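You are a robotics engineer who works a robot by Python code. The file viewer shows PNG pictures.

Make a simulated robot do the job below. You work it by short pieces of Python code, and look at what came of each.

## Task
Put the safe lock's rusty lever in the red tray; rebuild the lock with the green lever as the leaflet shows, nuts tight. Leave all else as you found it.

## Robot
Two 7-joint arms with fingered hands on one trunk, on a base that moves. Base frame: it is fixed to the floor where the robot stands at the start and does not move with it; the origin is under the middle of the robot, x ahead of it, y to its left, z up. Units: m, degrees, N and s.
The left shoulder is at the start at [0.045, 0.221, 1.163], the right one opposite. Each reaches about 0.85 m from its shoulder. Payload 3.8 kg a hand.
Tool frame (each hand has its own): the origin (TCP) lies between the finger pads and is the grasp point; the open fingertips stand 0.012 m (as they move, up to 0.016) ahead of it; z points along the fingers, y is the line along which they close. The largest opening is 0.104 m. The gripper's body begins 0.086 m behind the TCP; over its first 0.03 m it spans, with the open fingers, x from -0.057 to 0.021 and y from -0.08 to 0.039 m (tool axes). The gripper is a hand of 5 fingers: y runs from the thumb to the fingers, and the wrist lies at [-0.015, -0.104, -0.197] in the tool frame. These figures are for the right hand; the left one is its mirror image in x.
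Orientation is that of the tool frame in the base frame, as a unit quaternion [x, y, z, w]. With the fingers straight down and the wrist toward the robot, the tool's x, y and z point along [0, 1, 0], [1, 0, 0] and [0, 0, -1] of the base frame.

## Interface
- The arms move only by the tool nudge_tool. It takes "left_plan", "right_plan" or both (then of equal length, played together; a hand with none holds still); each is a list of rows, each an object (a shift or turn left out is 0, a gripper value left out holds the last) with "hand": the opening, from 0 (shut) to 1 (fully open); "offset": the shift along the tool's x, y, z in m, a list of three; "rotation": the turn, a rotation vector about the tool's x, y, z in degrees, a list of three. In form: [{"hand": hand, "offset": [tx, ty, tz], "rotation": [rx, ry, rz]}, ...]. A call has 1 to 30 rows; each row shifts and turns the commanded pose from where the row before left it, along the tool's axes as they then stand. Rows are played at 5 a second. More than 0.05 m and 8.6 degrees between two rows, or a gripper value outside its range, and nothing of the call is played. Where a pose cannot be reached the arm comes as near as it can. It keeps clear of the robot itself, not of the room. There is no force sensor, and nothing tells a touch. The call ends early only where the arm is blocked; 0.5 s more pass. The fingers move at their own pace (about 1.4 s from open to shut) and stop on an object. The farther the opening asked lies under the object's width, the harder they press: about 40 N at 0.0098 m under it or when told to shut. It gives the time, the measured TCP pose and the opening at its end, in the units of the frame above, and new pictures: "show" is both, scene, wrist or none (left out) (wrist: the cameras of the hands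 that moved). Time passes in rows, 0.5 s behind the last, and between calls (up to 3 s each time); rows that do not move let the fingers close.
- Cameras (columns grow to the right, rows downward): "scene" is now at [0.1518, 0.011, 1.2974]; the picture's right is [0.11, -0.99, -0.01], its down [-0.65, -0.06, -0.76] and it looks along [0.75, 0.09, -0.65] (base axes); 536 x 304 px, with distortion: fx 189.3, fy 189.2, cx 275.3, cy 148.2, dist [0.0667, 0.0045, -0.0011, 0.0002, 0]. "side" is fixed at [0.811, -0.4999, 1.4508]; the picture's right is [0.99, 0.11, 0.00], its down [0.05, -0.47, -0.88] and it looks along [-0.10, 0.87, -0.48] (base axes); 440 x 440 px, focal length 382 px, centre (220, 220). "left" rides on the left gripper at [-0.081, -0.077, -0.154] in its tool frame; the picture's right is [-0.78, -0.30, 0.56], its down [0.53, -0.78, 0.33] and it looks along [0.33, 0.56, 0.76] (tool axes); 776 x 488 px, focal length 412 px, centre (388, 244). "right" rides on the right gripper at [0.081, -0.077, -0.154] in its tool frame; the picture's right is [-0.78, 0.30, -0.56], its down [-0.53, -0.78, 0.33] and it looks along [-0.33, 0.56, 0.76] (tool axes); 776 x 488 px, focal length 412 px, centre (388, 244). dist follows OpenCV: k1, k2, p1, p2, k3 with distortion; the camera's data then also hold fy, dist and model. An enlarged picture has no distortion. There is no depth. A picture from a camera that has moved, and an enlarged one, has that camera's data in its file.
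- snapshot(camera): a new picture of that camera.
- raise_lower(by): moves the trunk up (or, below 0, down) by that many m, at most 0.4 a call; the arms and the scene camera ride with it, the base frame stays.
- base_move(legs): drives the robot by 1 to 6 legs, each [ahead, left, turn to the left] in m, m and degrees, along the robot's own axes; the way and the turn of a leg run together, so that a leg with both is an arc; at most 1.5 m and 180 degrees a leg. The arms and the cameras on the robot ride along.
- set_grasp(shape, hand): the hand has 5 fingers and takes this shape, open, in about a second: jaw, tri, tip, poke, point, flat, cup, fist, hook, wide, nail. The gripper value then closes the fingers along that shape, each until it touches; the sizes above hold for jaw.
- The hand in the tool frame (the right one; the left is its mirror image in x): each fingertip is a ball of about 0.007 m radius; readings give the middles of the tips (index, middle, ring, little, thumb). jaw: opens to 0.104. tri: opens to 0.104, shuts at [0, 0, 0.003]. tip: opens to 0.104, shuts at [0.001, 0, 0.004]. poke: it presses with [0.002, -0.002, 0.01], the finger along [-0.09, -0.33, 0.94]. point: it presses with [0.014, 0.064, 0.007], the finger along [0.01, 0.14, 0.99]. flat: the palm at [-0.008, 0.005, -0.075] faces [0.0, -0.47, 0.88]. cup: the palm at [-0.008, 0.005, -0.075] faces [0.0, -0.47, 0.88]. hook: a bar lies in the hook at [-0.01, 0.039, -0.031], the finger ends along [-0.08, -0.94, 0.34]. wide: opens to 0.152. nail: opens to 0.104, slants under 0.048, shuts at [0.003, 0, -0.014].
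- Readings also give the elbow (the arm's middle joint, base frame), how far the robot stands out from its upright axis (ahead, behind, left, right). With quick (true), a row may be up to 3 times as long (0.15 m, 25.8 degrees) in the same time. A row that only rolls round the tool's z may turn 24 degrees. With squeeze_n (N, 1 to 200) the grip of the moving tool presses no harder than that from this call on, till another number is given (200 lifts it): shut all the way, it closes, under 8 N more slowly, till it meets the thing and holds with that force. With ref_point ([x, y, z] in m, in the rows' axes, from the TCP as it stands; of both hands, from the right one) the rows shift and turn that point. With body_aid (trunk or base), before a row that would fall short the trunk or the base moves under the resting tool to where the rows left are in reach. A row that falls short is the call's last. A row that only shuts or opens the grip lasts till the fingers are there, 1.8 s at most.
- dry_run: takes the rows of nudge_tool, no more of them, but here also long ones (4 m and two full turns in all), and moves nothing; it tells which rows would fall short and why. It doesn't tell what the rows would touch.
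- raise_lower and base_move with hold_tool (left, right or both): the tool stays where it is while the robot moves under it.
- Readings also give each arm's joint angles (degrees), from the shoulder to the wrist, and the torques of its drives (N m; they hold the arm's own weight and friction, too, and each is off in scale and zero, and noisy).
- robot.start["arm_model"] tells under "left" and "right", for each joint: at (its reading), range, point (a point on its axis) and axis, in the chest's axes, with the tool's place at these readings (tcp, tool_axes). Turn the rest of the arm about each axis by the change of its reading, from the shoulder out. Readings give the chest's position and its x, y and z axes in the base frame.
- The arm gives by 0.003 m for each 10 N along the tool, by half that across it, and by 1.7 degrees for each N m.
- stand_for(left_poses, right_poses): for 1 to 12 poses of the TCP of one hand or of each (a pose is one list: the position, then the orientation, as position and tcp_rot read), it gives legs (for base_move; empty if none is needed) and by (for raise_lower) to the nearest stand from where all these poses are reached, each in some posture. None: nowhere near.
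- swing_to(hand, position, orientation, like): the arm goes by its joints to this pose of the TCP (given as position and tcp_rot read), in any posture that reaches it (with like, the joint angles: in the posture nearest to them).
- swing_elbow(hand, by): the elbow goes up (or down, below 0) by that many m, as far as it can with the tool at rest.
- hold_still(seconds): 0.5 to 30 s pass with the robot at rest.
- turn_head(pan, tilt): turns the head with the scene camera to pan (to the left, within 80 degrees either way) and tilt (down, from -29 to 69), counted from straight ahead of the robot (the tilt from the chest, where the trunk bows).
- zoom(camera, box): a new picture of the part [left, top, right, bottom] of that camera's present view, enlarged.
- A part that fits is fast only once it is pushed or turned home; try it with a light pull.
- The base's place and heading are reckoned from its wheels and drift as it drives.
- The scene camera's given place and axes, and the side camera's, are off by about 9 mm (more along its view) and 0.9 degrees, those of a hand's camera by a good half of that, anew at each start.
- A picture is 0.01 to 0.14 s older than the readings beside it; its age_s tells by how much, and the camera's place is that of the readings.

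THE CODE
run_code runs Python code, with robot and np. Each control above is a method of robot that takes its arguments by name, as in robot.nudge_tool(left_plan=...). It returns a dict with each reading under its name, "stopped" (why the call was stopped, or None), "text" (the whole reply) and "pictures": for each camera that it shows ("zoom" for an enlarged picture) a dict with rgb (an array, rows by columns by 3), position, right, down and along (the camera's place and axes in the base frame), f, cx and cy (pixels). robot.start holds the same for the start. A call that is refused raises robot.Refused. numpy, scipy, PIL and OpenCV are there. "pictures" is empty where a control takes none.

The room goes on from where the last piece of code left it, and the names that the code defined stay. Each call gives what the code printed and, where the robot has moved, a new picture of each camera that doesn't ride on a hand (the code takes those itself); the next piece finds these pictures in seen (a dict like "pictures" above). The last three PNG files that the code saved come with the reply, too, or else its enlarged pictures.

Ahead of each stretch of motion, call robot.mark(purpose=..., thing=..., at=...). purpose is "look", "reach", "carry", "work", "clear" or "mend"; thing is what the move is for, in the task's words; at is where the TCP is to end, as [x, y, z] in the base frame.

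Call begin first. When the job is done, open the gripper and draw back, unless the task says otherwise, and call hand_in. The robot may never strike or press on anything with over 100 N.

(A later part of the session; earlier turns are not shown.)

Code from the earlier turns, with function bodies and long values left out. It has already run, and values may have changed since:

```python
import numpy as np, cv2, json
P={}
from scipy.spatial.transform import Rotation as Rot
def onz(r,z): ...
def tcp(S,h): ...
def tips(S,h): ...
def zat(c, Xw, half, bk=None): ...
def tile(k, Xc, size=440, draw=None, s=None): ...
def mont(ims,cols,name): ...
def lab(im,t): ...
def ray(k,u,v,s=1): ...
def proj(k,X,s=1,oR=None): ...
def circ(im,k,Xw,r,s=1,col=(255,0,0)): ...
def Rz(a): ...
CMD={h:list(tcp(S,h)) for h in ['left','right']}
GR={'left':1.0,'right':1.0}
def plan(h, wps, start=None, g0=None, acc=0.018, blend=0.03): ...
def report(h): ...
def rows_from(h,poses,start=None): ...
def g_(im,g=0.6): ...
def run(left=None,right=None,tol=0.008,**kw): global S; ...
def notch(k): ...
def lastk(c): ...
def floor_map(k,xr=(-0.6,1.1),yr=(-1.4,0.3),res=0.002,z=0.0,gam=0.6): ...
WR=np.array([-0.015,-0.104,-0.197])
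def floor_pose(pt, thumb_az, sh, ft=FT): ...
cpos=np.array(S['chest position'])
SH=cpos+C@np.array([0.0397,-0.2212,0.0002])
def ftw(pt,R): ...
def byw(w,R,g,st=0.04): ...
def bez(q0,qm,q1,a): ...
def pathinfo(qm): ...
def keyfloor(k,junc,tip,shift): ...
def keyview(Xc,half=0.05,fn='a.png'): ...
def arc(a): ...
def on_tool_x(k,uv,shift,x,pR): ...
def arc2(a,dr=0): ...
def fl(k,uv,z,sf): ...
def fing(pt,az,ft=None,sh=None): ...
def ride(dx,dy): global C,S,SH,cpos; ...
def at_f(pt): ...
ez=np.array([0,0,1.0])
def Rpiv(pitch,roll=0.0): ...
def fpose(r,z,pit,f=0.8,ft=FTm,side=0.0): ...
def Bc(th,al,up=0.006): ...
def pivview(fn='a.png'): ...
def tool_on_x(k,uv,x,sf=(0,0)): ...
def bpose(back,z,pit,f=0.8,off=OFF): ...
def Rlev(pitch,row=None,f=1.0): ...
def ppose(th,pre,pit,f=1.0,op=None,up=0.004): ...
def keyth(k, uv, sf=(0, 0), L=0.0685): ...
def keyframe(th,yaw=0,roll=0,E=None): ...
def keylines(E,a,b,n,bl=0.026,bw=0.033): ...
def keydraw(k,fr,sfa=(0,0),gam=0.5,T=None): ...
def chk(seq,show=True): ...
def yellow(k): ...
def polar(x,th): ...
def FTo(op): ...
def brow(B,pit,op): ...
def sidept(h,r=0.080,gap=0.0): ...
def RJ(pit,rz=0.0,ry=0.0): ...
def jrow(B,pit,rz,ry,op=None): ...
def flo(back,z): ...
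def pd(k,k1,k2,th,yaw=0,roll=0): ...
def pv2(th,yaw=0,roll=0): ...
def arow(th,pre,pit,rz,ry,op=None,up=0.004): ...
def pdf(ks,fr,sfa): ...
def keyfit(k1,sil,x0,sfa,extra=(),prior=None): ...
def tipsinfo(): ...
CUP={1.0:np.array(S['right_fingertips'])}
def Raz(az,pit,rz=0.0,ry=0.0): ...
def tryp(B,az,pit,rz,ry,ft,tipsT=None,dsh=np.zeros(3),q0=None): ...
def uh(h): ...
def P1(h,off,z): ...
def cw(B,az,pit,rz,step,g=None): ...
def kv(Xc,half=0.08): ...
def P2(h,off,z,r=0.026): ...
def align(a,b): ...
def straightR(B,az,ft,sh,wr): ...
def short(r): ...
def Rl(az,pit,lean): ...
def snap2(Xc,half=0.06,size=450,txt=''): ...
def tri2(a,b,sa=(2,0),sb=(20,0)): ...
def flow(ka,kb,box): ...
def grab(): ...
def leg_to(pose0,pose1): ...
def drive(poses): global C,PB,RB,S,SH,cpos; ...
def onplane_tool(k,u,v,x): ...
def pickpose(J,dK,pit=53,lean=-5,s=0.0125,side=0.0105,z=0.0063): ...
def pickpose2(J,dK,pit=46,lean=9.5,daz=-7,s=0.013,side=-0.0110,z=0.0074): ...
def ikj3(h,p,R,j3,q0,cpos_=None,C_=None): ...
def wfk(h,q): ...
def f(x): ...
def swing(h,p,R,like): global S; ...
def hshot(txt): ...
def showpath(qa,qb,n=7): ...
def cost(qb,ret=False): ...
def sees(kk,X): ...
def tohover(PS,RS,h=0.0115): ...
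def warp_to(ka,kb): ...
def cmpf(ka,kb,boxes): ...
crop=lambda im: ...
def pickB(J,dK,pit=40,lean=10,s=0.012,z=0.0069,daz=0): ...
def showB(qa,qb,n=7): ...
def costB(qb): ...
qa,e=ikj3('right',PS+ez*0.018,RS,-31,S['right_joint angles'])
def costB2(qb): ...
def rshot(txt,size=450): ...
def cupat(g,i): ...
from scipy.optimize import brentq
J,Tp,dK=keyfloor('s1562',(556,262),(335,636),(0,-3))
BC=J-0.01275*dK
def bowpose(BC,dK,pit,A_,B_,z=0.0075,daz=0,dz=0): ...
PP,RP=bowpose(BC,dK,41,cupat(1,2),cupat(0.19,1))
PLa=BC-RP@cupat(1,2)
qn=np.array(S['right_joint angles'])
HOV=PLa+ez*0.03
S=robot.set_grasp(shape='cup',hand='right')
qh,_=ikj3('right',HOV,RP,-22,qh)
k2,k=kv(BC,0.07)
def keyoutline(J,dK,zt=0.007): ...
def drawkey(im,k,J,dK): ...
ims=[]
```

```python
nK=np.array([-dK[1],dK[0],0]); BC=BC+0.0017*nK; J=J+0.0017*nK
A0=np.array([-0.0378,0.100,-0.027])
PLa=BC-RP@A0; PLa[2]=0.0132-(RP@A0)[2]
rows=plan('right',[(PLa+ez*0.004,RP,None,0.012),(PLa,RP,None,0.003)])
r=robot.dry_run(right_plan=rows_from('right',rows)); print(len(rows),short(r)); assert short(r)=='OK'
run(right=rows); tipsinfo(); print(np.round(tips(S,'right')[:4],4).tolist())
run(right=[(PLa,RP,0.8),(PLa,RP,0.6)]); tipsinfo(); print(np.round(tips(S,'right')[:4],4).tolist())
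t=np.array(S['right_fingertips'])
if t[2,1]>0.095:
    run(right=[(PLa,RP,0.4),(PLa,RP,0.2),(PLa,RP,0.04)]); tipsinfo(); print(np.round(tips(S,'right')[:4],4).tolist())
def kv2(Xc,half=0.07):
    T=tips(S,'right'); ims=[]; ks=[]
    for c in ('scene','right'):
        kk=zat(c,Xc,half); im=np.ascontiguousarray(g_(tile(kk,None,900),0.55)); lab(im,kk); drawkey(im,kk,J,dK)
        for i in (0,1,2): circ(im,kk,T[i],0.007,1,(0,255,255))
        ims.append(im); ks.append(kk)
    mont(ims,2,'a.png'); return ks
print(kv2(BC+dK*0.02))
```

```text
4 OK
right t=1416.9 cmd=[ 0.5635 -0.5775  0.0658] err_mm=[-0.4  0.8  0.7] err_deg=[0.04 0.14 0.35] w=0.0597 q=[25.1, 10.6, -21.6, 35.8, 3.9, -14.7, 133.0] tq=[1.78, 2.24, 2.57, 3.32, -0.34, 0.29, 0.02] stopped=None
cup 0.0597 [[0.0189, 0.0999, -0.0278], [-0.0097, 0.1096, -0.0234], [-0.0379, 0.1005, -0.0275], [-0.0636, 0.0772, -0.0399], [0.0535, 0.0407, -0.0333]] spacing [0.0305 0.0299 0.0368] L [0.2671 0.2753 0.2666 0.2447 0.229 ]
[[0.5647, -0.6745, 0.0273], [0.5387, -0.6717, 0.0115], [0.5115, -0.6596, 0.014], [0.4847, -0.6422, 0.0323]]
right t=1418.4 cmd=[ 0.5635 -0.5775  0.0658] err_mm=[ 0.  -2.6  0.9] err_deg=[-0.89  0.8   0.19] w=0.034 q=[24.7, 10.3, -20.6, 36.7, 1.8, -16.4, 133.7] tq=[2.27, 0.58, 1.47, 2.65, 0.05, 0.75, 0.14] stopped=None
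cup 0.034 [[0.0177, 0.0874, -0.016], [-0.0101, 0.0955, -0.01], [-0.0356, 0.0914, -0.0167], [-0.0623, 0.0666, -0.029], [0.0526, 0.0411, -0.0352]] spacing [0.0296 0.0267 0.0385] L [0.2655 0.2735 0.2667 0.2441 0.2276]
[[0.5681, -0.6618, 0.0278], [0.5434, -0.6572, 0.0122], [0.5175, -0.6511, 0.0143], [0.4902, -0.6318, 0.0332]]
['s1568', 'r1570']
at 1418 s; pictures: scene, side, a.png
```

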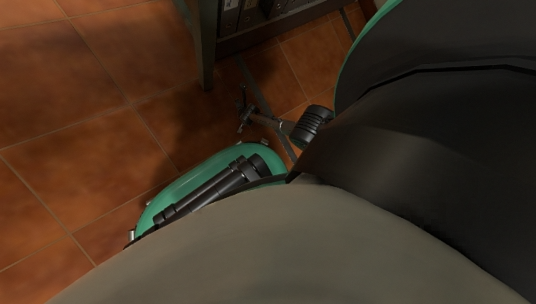

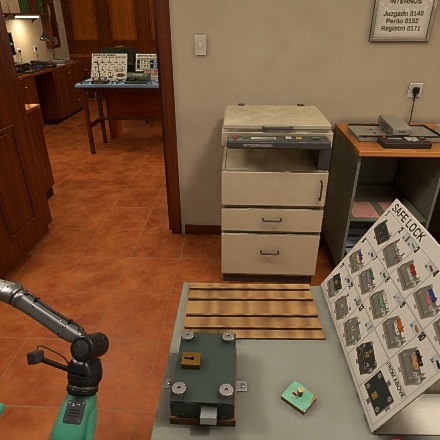

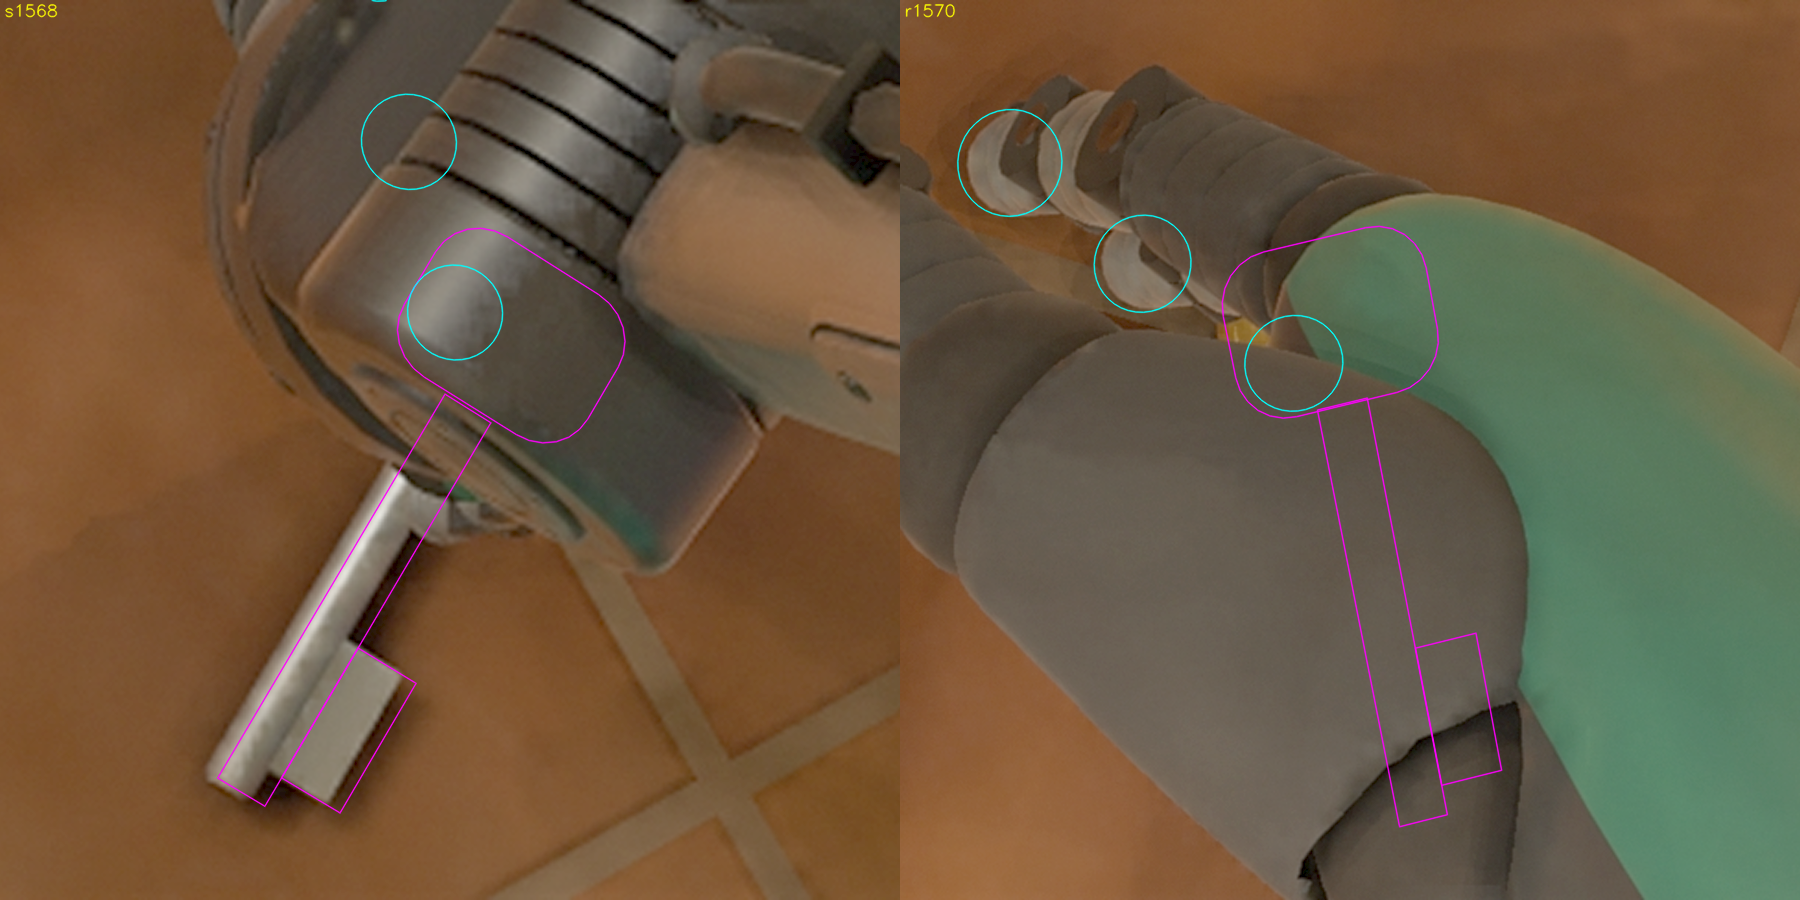

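```python
run(right=[(PLa,RP,0.45),(PLa,RP,0.3)]); tipsinfo(); print(np.round(tips(S,'right')[:4],4).tolist())
t=np.array(S['right_fingertips'])
if t[2,1]>0.086:
    run(right=[(PLa,RP,0.15),(PLa,RP,0.02)]); tipsinfo(); print(np.round(tips(S,'right')[:4],4).tolist())
print(kv2(BC+dK*0.02))
```

```text
right t=1419.7 cmd=[ 0.5635 -0.5775  0.0658] err_mm=[ 0.  -2.7  1.1] err_deg=[-0.89  0.87  0.33] w=0.0194 q=[24.7, 10.3, -20.5, 36.9, 1.7, -16.6, 133.8] tq=[1.78, 1.04, 1.09, 3.15, 0.15, 0.78, 0.15] stopped=None
cup 0.0194 [[0.0171, 0.0766, -0.0075], [-0.0097, 0.0816, 0.0011], [-0.0354, 0.084, -0.0115], [-0.0593, 0.0558, -0.0203], [0.0518, 0.042, -0.035]] spacing [0.0286 0.0287 0.038 ] L [0.2637 0.2715 0.2649 0.2423 0.2281]
[[0.5714, -0.6485, 0.0282], [0.5486, -0.6403, 0.0129], [0.5201, -0.6426, 0.0153], [0.4968, -0.6195, 0.0344]]
['s1572', 'r1574']
at 1420 s; pictures: scene, side, a.png
```

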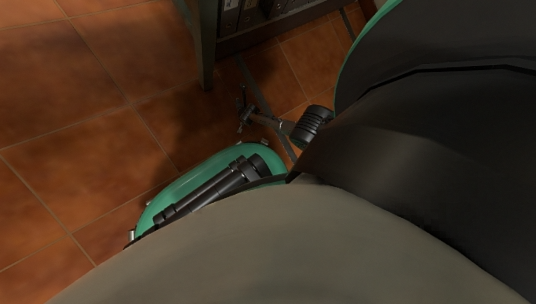

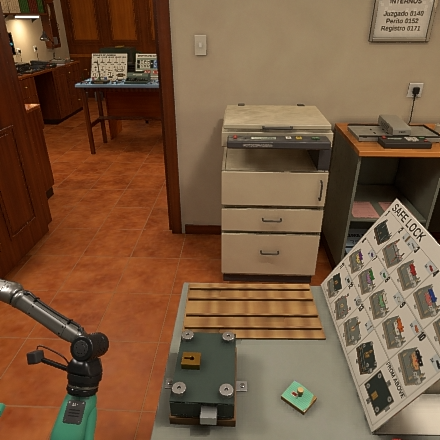

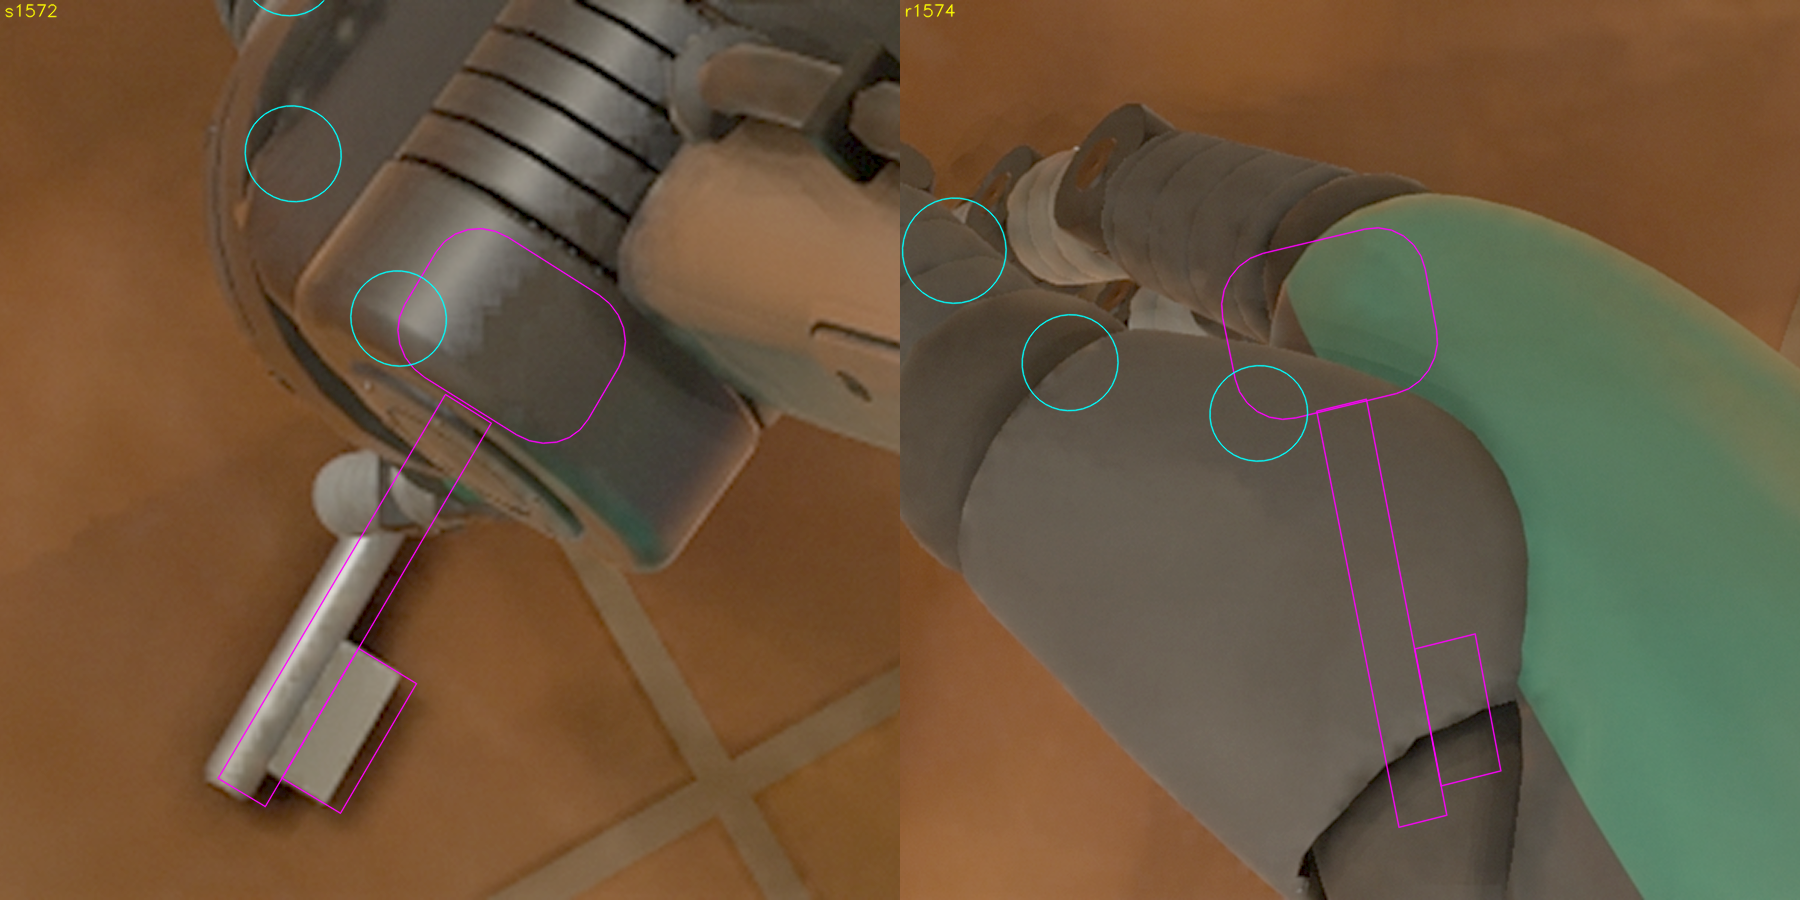

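```python
run(right=[(PLa+ez*0.004,RP,None)]); tipsinfo(); print(np.round(tips(S,'right')[:4],4).tolist())
S=robot.hold_still(seconds=1.0); report('right'); tipsinfo(); print(np.round(tips(S,'right')[:4],4).tolist())
```

```text
right t=1420.6 cmd=[ 0.5635 -0.5775  0.0698] err_mm=[-0.8 -0.8  0. ] err_deg=[0.15 0.06 0.22] w=0.0178 q=[23.6, 11.0, -21.2, 38.9, 3.4, -16.2, 133.2] tq=[1.9, 2.93, 2.18, 3.03, -0.18, 0.3, 0.06] stopped=None
cup 0.0178 [[0.0158, 0.0754, -0.0082], [-0.0102, 0.0828, -0.0001], [-0.0349, 0.0754, -0.0062], [-0.0584, 0.0574, -0.0214], [0.0527, 0.0401, -0.0351]] spacing [0.0282 0.0265 0.0333] L [0.2623 0.2715 0.2626 0.2424 0.2271]
[[0.5696, -0.645, 0.031], [0.5475, -0.6389, 0.0145], [0.5228, -0.6302, 0.0182], [0.4968, -0.619, 0.0357]]
right t=1421.6 cmd=[ 0.5635 -0.5775  0.0698] err_mm=[-0.9 -1.1  0.3] err_deg=[0.15 0.06 0.22] w=0.0178 q=[23.5, 11.1, -21.1, 39.0, 3.5, -16.3, 133.2] tq=[2.2, 2.72, 1.92, 3.01, -0.23, 0.37, 0.04] stopped=None
cup 0.0178 [[0.0158, 0.0754, -0.0082], [-0.0102, 0.0828, -0.0001], [-0.0349, 0.0754, -0.0062], [-0.0584, 0.0574, -0.0214], [0.0527, 0.0401, -0.0351]] spacing [0.0282 0.0265 0.0333] L [0.2623 0.2715 0.2626 0.2424 0.2271]
[[0.5695, -0.6453, 0.0313], [0.5474, -0.6392, 0.0148], [0.5227, -0.6305, 0.0185], [0.4967, -0.6193, 0.036]]
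at 1422 s; pictures: scene, side
```

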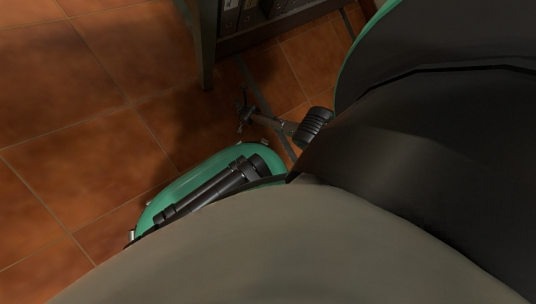

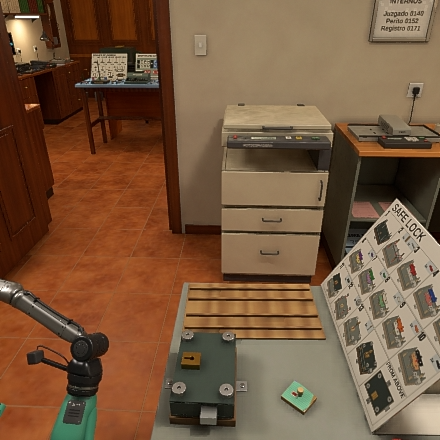

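```python
nK=np.array([-dK[1],dK[0],0])
def kc(w): return (round(float((w-J)@dK*1000),1),round(float((w-J)@nK*1000),1),round(float(w[2]*1000),1))
AM=np.array([-0.0097,0.1096,-0.0234])
RING={1.0:[-0.0379,0.1005,-0.0275],0.8:[-0.037,0.095,-0.0212],0.6:[-0.0358,0.0883,-0.0162],0.4:[-0.0355,0.0803,-0.0093],0.3:[-0.0349,0.0754,-0.0062],0.2:[-0.034,0.0703,-0.0035],0.02:[-0.0325,0.0561,0.0013]}
rv=sorted(RING)
def ringat(g): return np.array([np.interp(g,rv,[RING[v][j] for v in rv]) for j in range(3)])
Aw=J-0.034*dK+0.002*nK; Aw[2]=0.0075; Bw=J+0.0065*dK-0.0103*nK; Bw[2]=0.0075
sp=np.linalg.norm(Bw-Aw); gB=brentq(lambda g:np.linalg.norm(ringat(g)-AM)-sp,0.05,0.8); print('spacing',sp,'gB',gB)
azAB=np.degrees(np.arctan2(*(Bw-Aw)[[1,0]]))
def finalR(pit,A_=AM,B_=None,dz=0):
    B_=ringat(gB) if B_ is None else B_
    lean=brentq(lambda l:(Rl(0,pit,l)@(B_-A_))[2]-dz,-20,45)
    e=Rl(0,pit,lean)@(B_-A_); az=azAB-np.degrees(np.arctan2(e[1],e[0])); return az,lean
qn=np.array(S['right_joint angles'])
for pit in (30,33,35,37,39,42):
    az,lean=finalR(pit); R=Rl(az,pit,lean); p=Aw-R@AM
    q,er=ikj3('right',p,R,-22,qn)
    print('pit',pit,'lean',round(lean,1),'az',round(az,1),'reach',round(np.linalg.norm(p+R@WR-SH),4),np.round(q),round(er,1),[kc(p+R@ringat(g)) for g in (0.2,0.3,0.4,0.5)])
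for pit,lean in ((44,-2),(46,-2),(46,0),(48,0),(48,2),(50,2),(42,-4)):
    R=Rl(67,pit,lean); p=Aw-R@AM; q,er=ikj3('right',p,R,-22,qn)
    print('close',pit,lean,'reach',round(np.linalg.norm(p+R@WR-SH),4),np.round(q),round(er,1),[kc(p+R@ringat(g)) for g in (1,0.8,0.6,0.4,0.2)],'idx',round(float((p+R@CUP[1.0][0])[2]*1000),1))
```

```text
spacing 0.04232658738901603 gB 0.3804142822902145
Traceback (most recent call last):
  File "code433", line 17, in <module>
    q,er=ikj3('right',p,R,-22,qn)
         ~~~~^^^^^^^^^^^^^^^^^^^^
  File "code393", line 9, in ikj3
    s=least_squares(f,np.array(q0,float)[[0,1,3,4,5,6]]); x=s.x
  File "code393", line 7, in f
    q=np.array([x[0],x[1],j3,x[2],x[3],x[4],x[5]]); pp,RR,_=fk(h,q)
                                                            ~~^^^^^
  File "code8", line 18, in fk
    m=AM[h]; R=np.eye(3); t=np.zeros(3); pts_=[]
      ~~^^^
IndexError: only integers, slices (`:`), ellipsis (`...`), numpy.newaxis (`None`) and integer or boolean arrays are valid indices
at 1422 s; pictures: none, as the robot has not moved
```

```python
import linecache
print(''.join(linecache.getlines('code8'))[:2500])
TM=np.array([-0.0097,0.1096,-0.0234])
AM=robot.start['arm_model']
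p,R,_=wfk('right',np.array(S['right_joint angles'])); print(p,tcp(S,'right')[0])
import re
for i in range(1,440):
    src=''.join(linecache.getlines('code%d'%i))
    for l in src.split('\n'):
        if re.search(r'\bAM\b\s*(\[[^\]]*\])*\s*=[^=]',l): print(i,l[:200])
```

```text
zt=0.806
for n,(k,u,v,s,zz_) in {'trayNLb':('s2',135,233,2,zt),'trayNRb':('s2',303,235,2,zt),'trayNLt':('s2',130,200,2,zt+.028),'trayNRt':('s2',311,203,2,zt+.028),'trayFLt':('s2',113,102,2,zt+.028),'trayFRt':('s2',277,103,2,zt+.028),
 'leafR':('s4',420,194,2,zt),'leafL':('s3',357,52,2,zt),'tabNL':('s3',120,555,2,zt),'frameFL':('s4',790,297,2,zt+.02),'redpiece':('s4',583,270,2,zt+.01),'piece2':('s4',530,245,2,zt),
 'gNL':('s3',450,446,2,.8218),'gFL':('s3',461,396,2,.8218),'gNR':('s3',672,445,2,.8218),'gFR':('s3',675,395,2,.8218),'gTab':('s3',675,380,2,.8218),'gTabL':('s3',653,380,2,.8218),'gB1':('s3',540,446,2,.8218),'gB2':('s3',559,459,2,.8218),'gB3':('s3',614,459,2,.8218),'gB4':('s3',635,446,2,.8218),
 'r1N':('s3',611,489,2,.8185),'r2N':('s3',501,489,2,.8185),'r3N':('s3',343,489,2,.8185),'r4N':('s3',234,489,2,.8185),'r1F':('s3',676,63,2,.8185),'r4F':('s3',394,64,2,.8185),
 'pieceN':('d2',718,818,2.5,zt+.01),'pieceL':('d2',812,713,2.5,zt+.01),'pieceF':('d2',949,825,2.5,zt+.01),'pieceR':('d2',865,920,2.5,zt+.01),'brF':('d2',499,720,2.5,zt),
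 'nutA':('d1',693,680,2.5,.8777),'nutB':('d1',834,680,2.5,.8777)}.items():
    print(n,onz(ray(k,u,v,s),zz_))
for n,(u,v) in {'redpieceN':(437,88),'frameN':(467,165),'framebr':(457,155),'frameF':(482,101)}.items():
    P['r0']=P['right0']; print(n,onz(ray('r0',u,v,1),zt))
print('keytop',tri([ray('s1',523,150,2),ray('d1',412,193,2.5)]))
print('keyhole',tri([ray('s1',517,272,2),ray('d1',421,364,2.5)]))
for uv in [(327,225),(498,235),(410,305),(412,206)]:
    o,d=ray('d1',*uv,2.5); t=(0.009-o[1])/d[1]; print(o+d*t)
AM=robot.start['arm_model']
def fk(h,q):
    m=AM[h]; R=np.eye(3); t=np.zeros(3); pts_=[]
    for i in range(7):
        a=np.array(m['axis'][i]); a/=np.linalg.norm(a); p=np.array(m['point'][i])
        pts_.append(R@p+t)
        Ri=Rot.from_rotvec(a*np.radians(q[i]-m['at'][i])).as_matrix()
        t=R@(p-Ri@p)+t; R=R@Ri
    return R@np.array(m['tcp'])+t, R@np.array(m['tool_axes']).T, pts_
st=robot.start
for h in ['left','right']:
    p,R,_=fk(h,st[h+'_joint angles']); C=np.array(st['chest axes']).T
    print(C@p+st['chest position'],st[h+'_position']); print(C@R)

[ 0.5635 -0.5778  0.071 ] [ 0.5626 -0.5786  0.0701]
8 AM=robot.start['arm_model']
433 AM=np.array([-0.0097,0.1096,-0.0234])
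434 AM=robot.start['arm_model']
at 1422 s; pictures: none, as the robot has not moved
```

```python
C=np.array(S['chest axes']).T
def finalR(pit,A_=TM,B_=None,dz=0):
    B_=ringat(gB) if B_ is None else B_
    lean=brentq(lambda l:(Rl(0,pit,l)@(B_-A_))[2]-dz,-20,45)
    e=Rl(0,pit,lean)@(B_-A_); az=azAB-np.degrees(np.arctan2(e[1],e[0])); return az,lean
qn=np.array(S['right_joint angles'])
for pit in (30,33,35,37,39,42):
    az,lean=finalR(pit); R=Rl(az,pit,lean); p=Aw-R@TM
    q,er=ikj3('right',p,R,-22,qn)
    print('pit',pit,'lean',round(lean,1),'az',round(az,1),'reach',round(np.linalg.norm(p+R@WR-SH),4),np.round(q),round(er,1),[kc(p+R@ringat(g)) for g in (0.2,0.3,0.4,0.5)])
for pit,lean in ((44,-2),(46,-2),(46,0),(48,0),(48,2),(50,2),(42,-4)):
    R=Rl(67,pit,lean); p=Aw-R@TM; q,er=ikj3('right',p,R,-22,qn)
    print('close',pit,lean,'reach',round(np.linalg.norm(p+R@WR-SH),4),np.round(q),round(er,1),[kc(p+R@ringat(g)) for g in (1,0.8,0.6,0.4,0.2)],'idx',round(float((p+R@CUP[1.0][0])[2]*1000),1))
```

```text
pit 30 lean 5.3 az 68.4 reach 0.6303 [ 41.   3. -22.  11.  -6. -21. 146.] 7.0 [(11.4, -19.6, 7.7), (8.8, -14.4, 7.4), (5.9, -9.3, 7.5), (3.1, -4.9, 8.5)]
pit 33 lean 9.2 az 68.0 reach 0.6227 [ 37.   4. -22.  15. -12. -17. 153.] 0.0 [(11.5, -19.5, 8.3), (8.8, -14.4, 7.6), (5.9, -9.3, 7.5), (3.1, -4.9, 8.1)]
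pit 35 lean 11.7 az 67.6 reach 0.6191 [ 32.   6. -22.  24. -15. -18. 157.] 0.0 [(11.5, -19.5, 8.7), (8.8, -14.4, 7.8), (5.9, -9.3, 7.4), (3.1, -4.8, 7.9)]
pit 37 lean 14.1 az 67.2 reach 0.6166 [ 29.   7. -22.  28. -22. -15. 164.] 0.0 [(11.5, -19.4, 9.1), (8.8, -14.3, 8.0), (5.9, -9.3, 7.4), (3.2, -4.8, 7.7)]
pit 39 lean 16.5 az 66.7 reach 0.6152 [ 26.   8. -22.  29. -32. -13. 174.] 0.0 [(11.5, -19.3, 9.5), (8.8, -14.3, 8.2), (5.9, -9.3, 7.3), (3.2, -4.8, 7.5)]
pit 42 lean 19.9 az 65.7 reach 0.615 [ 25.   8. -22.  30. -59. -10. 202.] 0.0 [(11.6, -19.2, 10.0), (8.8, -14.3, 8.4), (5.9, -9.3, 7.3), (3.1, -4.8, 7.1)]
close 44 -2 reach 0.618 [ 34.  13. -22.  26.  46. -27. 101.] 0.0 [(-8.9, 14.6, 17.7), (-4.9, 7.2, 17.0), (-1.3, -0.3, 18.0), (4.4, -9.3, 18.6), (9.4, -19.4, 21.3)] idx 17.8
close 46 -2 reach 0.6169 [ 33.  14. -22.  27.  51. -27.  97.] 0.0 [(-9.1, 14.9, 17.9), (-5.1, 7.5, 17.4), (-1.5, -0.1, 18.7), (4.1, -9.0, 19.7), (9.1, -19.1, 22.8)] idx 18.0
close 46 0 reach 0.614 [ 30.  14. -22.  31.  48. -25. 100.] 0.0 [(-8.8, 15.1, 16.9), (-4.8, 7.6, 16.5), (-1.2, 0.1, 17.8), (4.5, -8.7, 18.8), (9.5, -18.8, 21.9)] idx 19.0
close 48 0 reach 0.6134 [ 30.  15. -22.  31.  55. -25.  94.] 0.0 [(-9.0, 15.3, 17.0), (-5.0, 7.9, 16.9), (-1.4, 0.4, 18.5), (4.2, -8.4, 19.8), (9.2, -18.3, 23.4)] idx 19.1
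close 48 2 reach 0.611 [ 28.  15. -22.  34.  52. -23.  97.] 0.0 [(-8.7, 15.5, 16.0), (-4.8, 8.1, 15.9), (-1.1, 0.7, 17.6), (4.6, -8.2, 18.9), (9.6, -18.0, 22.5)] idx 20.1
close 50 2 reach 0.6109 [ 27.  16. -22.  34.  60. -23.  90.] 0.0 [(-8.9, 15.8, 16.1), (-4.9, 8.4, 16.3), (-1.3, 1.0, 18.3), (4.4, -7.8, 20.0), (9.3, -17.5, 24.0)] idx 20.2
close 42 -4 reach 0.6227 [ 40.  10. -22.  15.  47. -27.  98.] 0.0 [(-9.0, 14.1, 18.6), (-5.0, 6.8, 17.5), (-1.4, -0.8, 18.2), (4.3, -9.7, 18.4), (9.3, -20.0, 20.7)] idx 16.6
at 1422 s; pictures: none, as the robot has not moved
```

```python
def pivrows(Aw,R0_,R1_,n,TMx=None,g=None):
    TMx=TM if TMx is None else TMx
    rv_=Rot.from_matrix(R1_@R0_.T).as_rotvec(); out=[]
    for i in range(1,n+1):
        f=i/n; f=0.5-0.5*np.cos(np.pi*f) if n>3 else f
        R=Rot.from_rotvec(rv_*f).as_matrix()@R0_; out.append((Aw-R@TMx,R,g))
    return out
fw=uh(7.4) if np.ndim(uh(7.4)) else None
print(fw)
for dx,dy in ((0,0),(0.015,0),(0.025,0),(0.035,0),(0.02,-0.01),(0.03,-0.015)):
    sh=-(Rz(7.4)@np.array([dx,dy,0])); A2=Aw+sh-ez*0.0015
    az,lean=finalR(36); RF=Rl(az,36,lean); RCl=Rl(az,46,1)
    rows=plan('right',[(A2-RCl@TM+ez*0.012,RCl,0.104,0.015),(A2-RCl@TM,RCl,None,0.005)])+[(A2-RCl@TM,RCl,0.22)]+pivrows(A2,RCl,RF,8)
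    rows+=[(rows[-1][0]+ez*z,RF,0.42) for z in (0.01,0.03,0.06)]
    r=robot.dry_run(right_plan=rows_from('right',rows))
    print(dx,dy,len(rows),short(r),'reach',round(np.linalg.norm(A2-RCl@TM+RCl@WR-SH),4),round(np.linalg.norm(A2-RF@TM+RF@WR-SH),4),np.round(ikj3('right',A2-RF@TM,RF,-22,qn)[0]))
```

```text
[0.9917 0.1288 0.    ]
0 0 20 OK reach 0.6142 0.6192 [ 31.   6. -22.  24. -19. -16. 161.]
0.015 0 20 OK reach 0.6107 0.6162 [ 28.   7. -22.  28. -20. -16. 162.]
0.025 0 20 OK reach 0.6085 0.6145 [ 26.   7. -22.  30. -21. -17. 163.]
0.035 0 20 OK reach 0.6065 0.6129 [ 24.   8. -22.  32. -23. -17. 165.]
0.02 -0.01 20 OK reach 0.6083 0.6152 [ 27.   6. -22.  29. -23. -17. 165.]
0.03 -0.015 20 OK reach 0.6057 0.6135 [ 25.   6. -22.  31. -25. -18. 167.]
at 1422 s; pictures: scene, side
```

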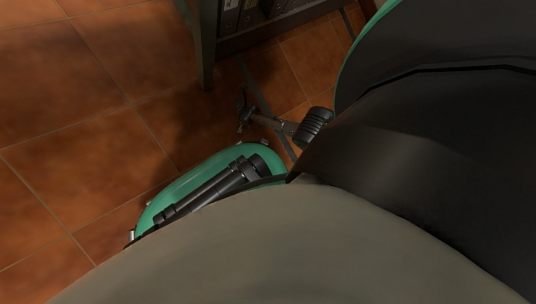

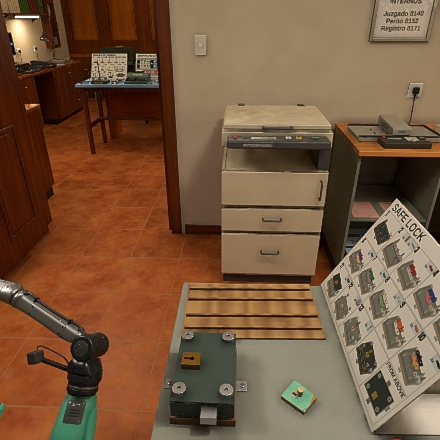

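```python
robot.mark(purpose='mend',thing='key',at=[float(x) for x in Aw-RCl@TM])
bx,by,bh=S['robot x, y, heading']
drive([[bx+0.025*fw[0],by+0.025*fw[1],bh]]); report('right')
ks=kv2(BC+dK*0.025,0.08); print(ks)
```

```text
[[0.025, -0.0, 0.0]] None [0.2089, -0.3938, 7.5] [0.409, 0.353, 0.562, 0.339] 1423.0
right t=1423.0 cmd=[ 0.5895 -0.5734  0.0709] err_mm=[0. 0. 0.] err_deg=[0. 0. 0.] w=0.0178 q=[23.5, 11.1, -21.1, 39.0, 3.5, -16.3, 133.2] tq=[1.99, 2.64, 1.84, 2.8, -0.22, 0.4, 0.13] stopped=None
['s1576', 'r1578']
at 1423 s; pictures: scene, side, a.png
```

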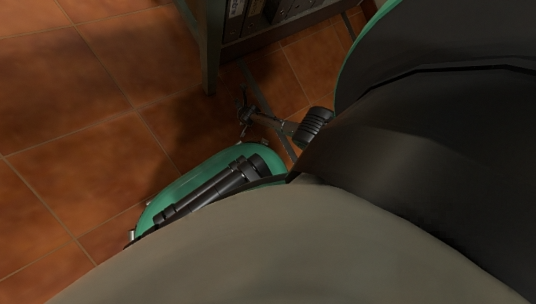

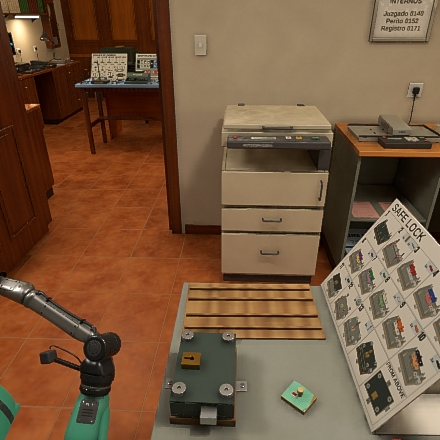

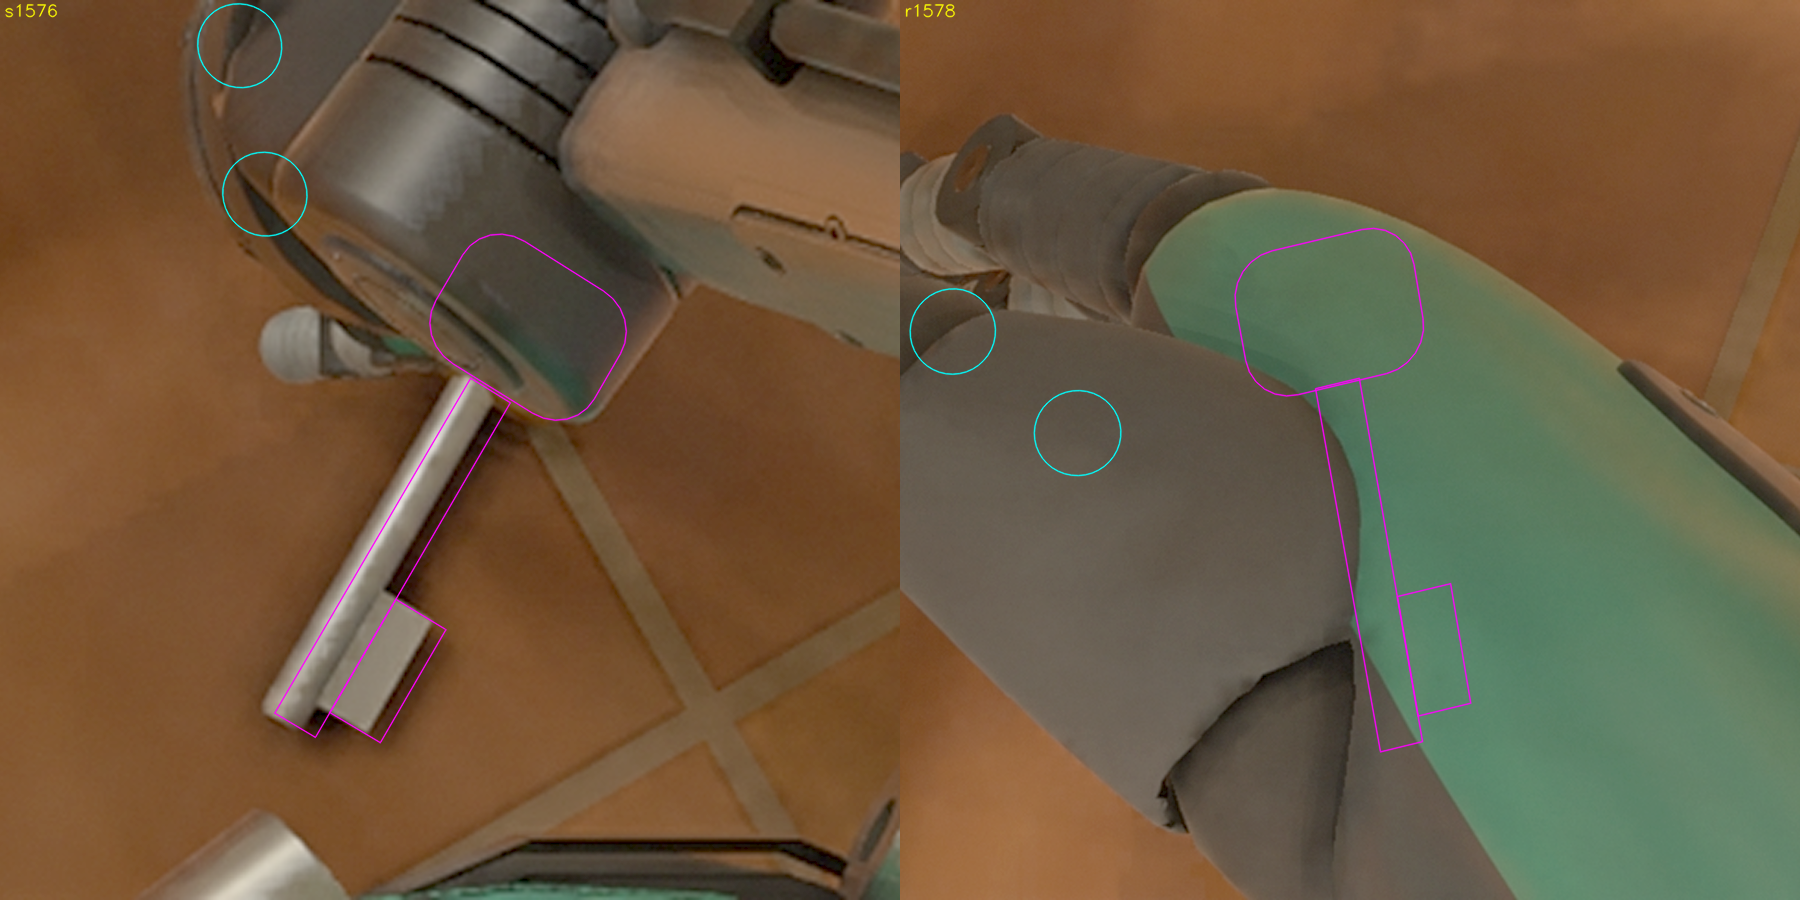

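```python
T=tips(S,'right'); print('little px',proj(ks[0],T[3]), 'seen (297,344)')
print('SH',SH,cpos)
w=onz(ray(ks[0],297,344),T[3][2]); print('little seen-pred (s,n)',np.round((w-T[3])@dK*1000,1),np.round((w-T[3])@nK*1000,1))
w=onz(ray(ks[0],283,719),0.004); print('tip seen',kc(w)); w=onz(ray(ks[0],432,623),0.0055); print('bit corner seen',kc(w)); w=onz(ray(ks[0],475,392),0.004); print('shank near junction',kc(w))
```

```text
little px [293.9972 341.7994] seen (297,344)
SH [ 0.385  -0.5885  0.8691] [ 0.3222 -0.3737  0.8893]
little seen-pred (s,n) 0.1 0.6
tip seen (68.7, -2.2, 4.0)
bit corner seen (41.1, 11.3, 5.5)
shank near junction (1.7, -2.1, 4.0)
at 1423 s; pictures: none, as the robot has not moved
```

```python
J=J-0.0024*nK; BC=J-0.01275*dK
Aw=J-0.035*dK+0.0015*nK; Aw[2]=0.0075
az,lean=finalR(36); RF=Rl(az,36,lean); RCl=Rl(az,46,0.5); print(az,lean)
PA=Aw-RCl@TM
rows=plan('right',[(PA+ez*0.016,RCl,None,0.012),(PA+ez*0.005,RCl,None,0.005)]); N=len(rows)
rows=[(p,R,min(1.0,0.3+0.7*(i+1)/min(N,5))) for i,(p,R,g) in enumerate(rows)]
rows+=[(PA+ez*0.002,RCl,1.0),(PA,RCl,1.0),(PA-ez*0.0016,RCl,1.0)]
for p,R,g in rows: print([kc(p+R@cupat(g,i)) for i in (1,2)],round(g,2))
r=robot.dry_run(right_plan=rows_from('right',rows)); print(len(rows),short(r))
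```

```text
67.42664783170932 12.912274581598098
[(-30.9, -53.4, 15.2), (-7.8, -36.7, 19.7)] 0.44
[(-34.5, -42.1, 15.5), (-10.7, -26.5, 21.8)] 0.58
[(-36.5, -32.6, 17.0), (-12.3, -16.6, 22.8)] 0.72
[(-38.5, -22.3, 18.9), (-12.7, -7.9, 24.4)] 0.86
[(-41.0, -10.7, 21.2), (-11.8, -1.1, 27.0)] 1.0
[(-39.1, -5.5, 22.4), (-10.0, 3.7, 29.1)] 1.0
[(-37.1, -0.4, 23.7), (-8.1, 8.4, 31.3)] 1.0
[(-36.1, 2.0, 22.0), (-7.1, 10.5, 30.2)] 1.0
[(-36.1, 2.1, 17.9), (-7.2, 10.6, 26.0)] 1.0
[(-36.1, 2.1, 13.3), (-7.2, 10.6, 21.5)] 1.0
[(-36.1, 2.1, 10.3), (-7.2, 10.6, 18.5)] 1.0
[(-36.1, 2.1, 8.3), (-7.2, 10.6, 16.5)] 1.0
[(-36.1, 2.1, 6.7), (-7.2, 10.6, 14.9)] 1.0
13 OK
at 1423 s; pictures: scene, side
```

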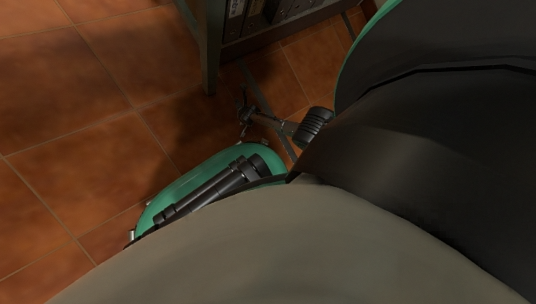

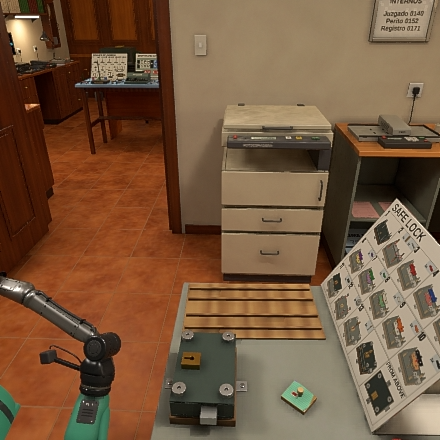

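```python
RCl=Rl(az,46,-1.5); PA=Aw-RCl@TM
rows=plan('right',[(PA+ez*0.014,RCl,None,0.014),(PA+ez*0.004,RCl,None,0.005)]); N=len(rows)
rows=[(p,R,min(1.0,0.3+0.7*(i+1)/min(N,5))) for i,(p,R,g) in enumerate(rows)]
rows+=[(PA+ez*0.001,RCl,1.0),(PA-ez*0.0016,RCl,1.0)]
r=robot.dry_run(right_plan=rows_from('right',rows)); print(len(rows),short(r)); assert short(r)=='OK'
run(right=rows); tipsinfo(); print([kc(w) for w in tips(S,'right')[:4]])
print(kv2(BC+dK*0.02))
```

```text
11 OK
right t=1425.8 cmd=[ 0.5708 -0.5962  0.0682] err_mm=[-2.2 -1.5 -1.4] err_deg=[-0.42  0.1   0.15] w=0.0594 q=[28.9, 17.5, -30.5, 33.1, 53.2, -24.1, 103.7] tq=[3.09, 2.96, 1.78, 2.61, -0.08, 0.28, 0.09] stopped=None
cup 0.0594 [[0.0206, 0.0978, -0.0284], [-0.0093, 0.109, -0.0215], [-0.0378, 0.1011, -0.0286], [-0.0638, 0.0777, -0.04], [0.0527, 0.0401, -0.0351]] spacing [0.0327 0.0304 0.0368] L [0.2654 0.276  0.2664 0.245  0.2271]
[(-58.1, -17.0, 16.3), (-34.9, 2.7, 4.3), (-11.4, 18.4, 15.6), (14.1, 26.1, 40.9)]
['s1580', 'r1582']
at 1426 s; pictures: scene, side, a.png
```

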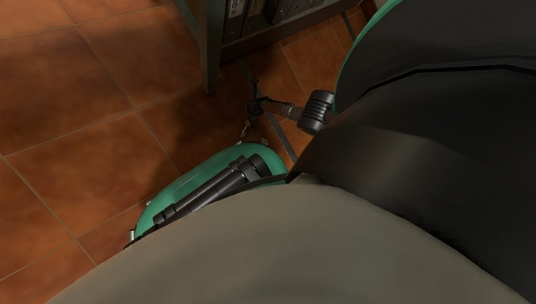

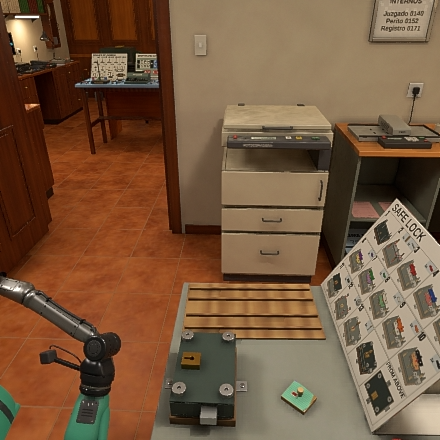

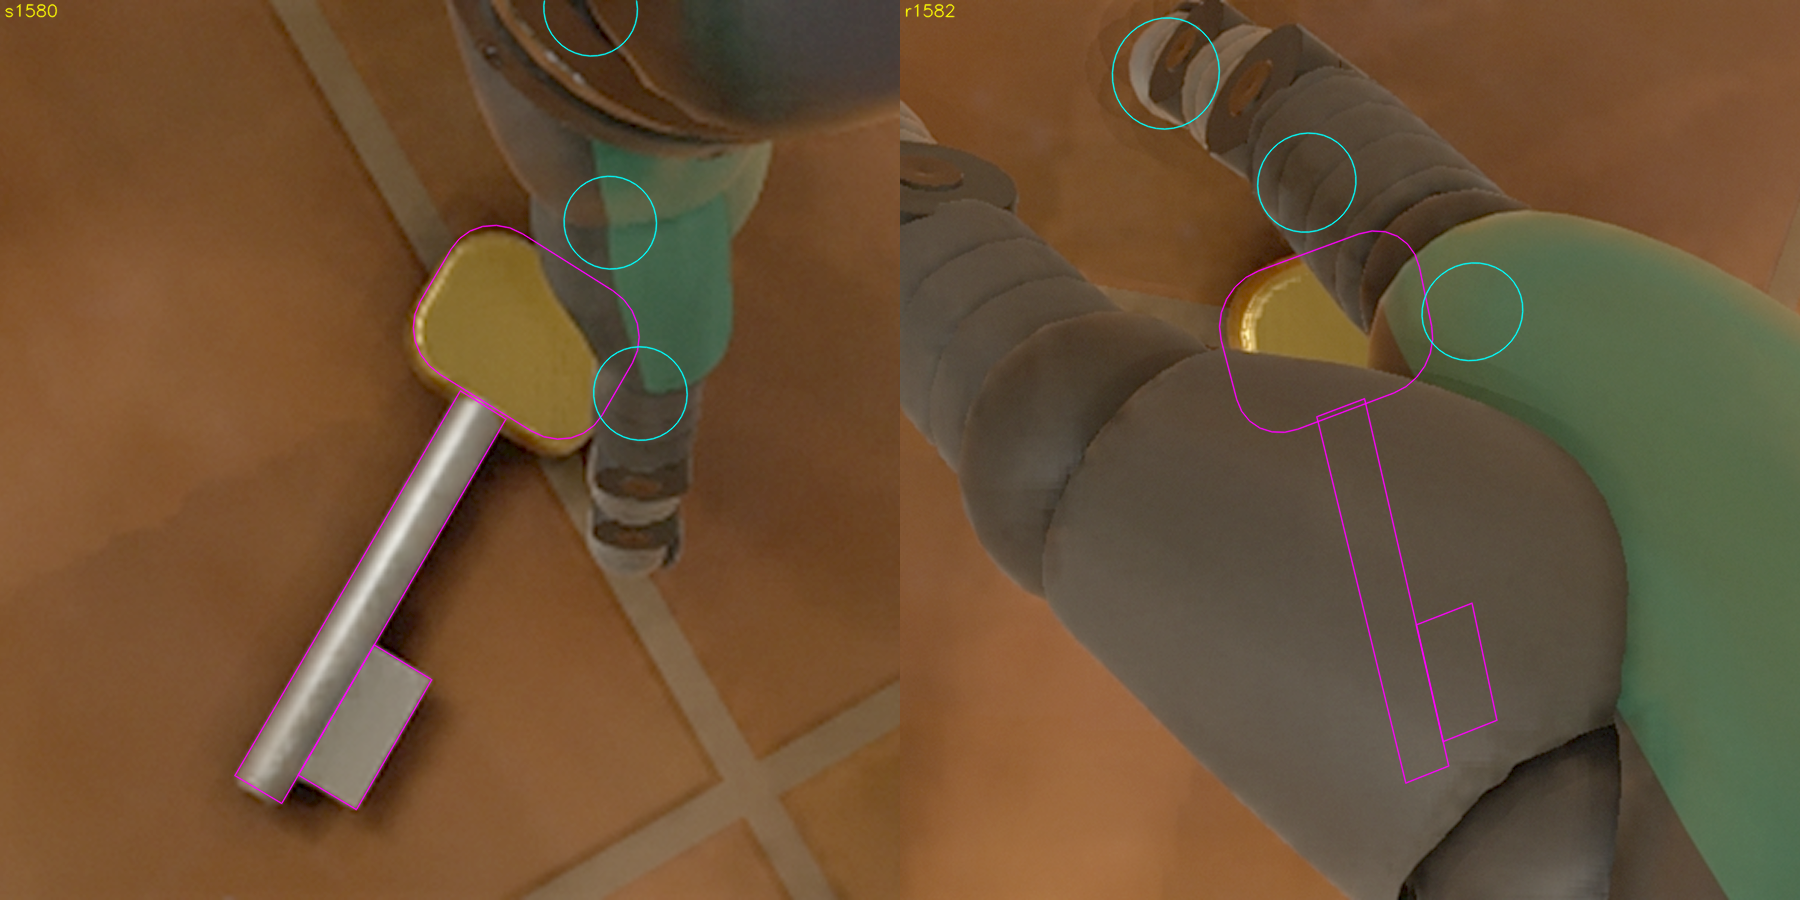

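```python
p,R,_=wfk('right',np.array(S['right_joint angles'])); print('fk err',np.round((p-CMD['right'][0])*1000,1))
PA1=PA-ez*0.0022
run(right=[(PA1,RCl,None),(PA1,RCl,0.85),(PA1,RCl,0.7)]); tipsinfo(); print([kc(w) for w in tips(S,'right')[:4]])
t=np.array(S['right_fingertips'])
if t[1,1]>0.104:
    run(right=[(PA1,RCl,0.55),(PA1,RCl,0.4),(PA1,RCl,0.22)]); tipsinfo(); print([kc(w) for w in tips(S,'right')[:4]])
print(kv2(BC+dK*0.02))
```

```text
fk err [-2.  -0.9 -1.1]
right t=1427.3 cmd=[ 0.5708 -0.5962  0.0676] err_mm=[-0.1 -5.2 -3.7] err_deg=[-2.73  1.16 -0.31] w=0.0459 q=[30.3, 16.9, -31.5, 31.3, 48.5, -24.7, 108.8] tq=[2.63, 2.28, 1.24, 1.86, 0.19, 1.15, -0.1] stopped=None
cup 0.0459 [[0.0179, 0.0914, -0.0193], [-0.0121, 0.1057, -0.0182], [-0.0368, 0.0924, -0.0166], [-0.062, 0.0699, -0.0305], [0.0527, 0.0401, -0.0351]] spacing [0.0333 0.0281 0.0365] L [0.2662 0.2756 0.2676 0.2453 0.2271]
[(-54.5, -21.8, 15.2), (-35.0, 3.2, 5.4), (-8.6, 8.1, 14.0), (15.5, 16.1, 40.1)]
right t=1429.6 cmd=[ 0.5708 -0.5962  0.0676] err_mm=[ -3.6 -12.5  -6. ] err_deg=[-4.29  1.87  1.13] w=0.0182 q=[30.7, 17.0, -32.2, 30.9, 45.8, -25.3, 110.6] tq=[5.1, -5.51, 0.96, 7.41, 1.42, 2.82, -0.11] stopped=None
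time: 1429.6
left_position: [0.4764, -0.0903, 0.68]
left_tcp_rot: [0.994, 0.057, -0.09, 0.005]
left_gripper_width: 0.0493
left_shape: tri
left_fingertips: [[-0.0091, 0.0315, 0.004], [0.0072, 0.0314, 0.0044], [0.0253, -0.0073, -0.055], [0.0359, -0.0076, -0.0616], [0.0007, -0.0324, 0.0028]]
left_joint angles: [83.6, 119.0, -59.0, 143.7, 138.1, -69.6, -71.7]
left_joint torques: [2.69, 4.97, 6.27, -1.77, 0.78, 0.1, 0.15]
left_elbow: [0.2045, 0.1031, 0.9562]
right_position: [0.5672, -0.6087, 0.0616]
right_tcp_rot: [0.918, -0.18, 0.053, -0.349]
right_gripper_width: 0.0182
right_shape: cup
right_fing
Traceback (most recent call last):
  File "code441", line 6, in <module>
    run(right=[(PA1,RCl,0.55),(PA1,RCl,0.4),(PA1,RCl,0.22)]); tipsinfo(); print([kc(w) for w in tips(S,'right')[:4]])
    ~~~^^^^^^^^^^^^^^^^^^^^^^^^^^^^^^^^^^^^^^^^^^^^^^^^^^^^^
  File "code163", line 14, in run
    print(S['text'][:600]); raise RuntimeError('off the commanded pose')
                            ^^^^^^^^^^^^^^^^^^^^^^^^^^^^^^^^^^^^^^^^^^^^
RuntimeError: off the commanded pose
at 1430 s; pictures: scene, side
```

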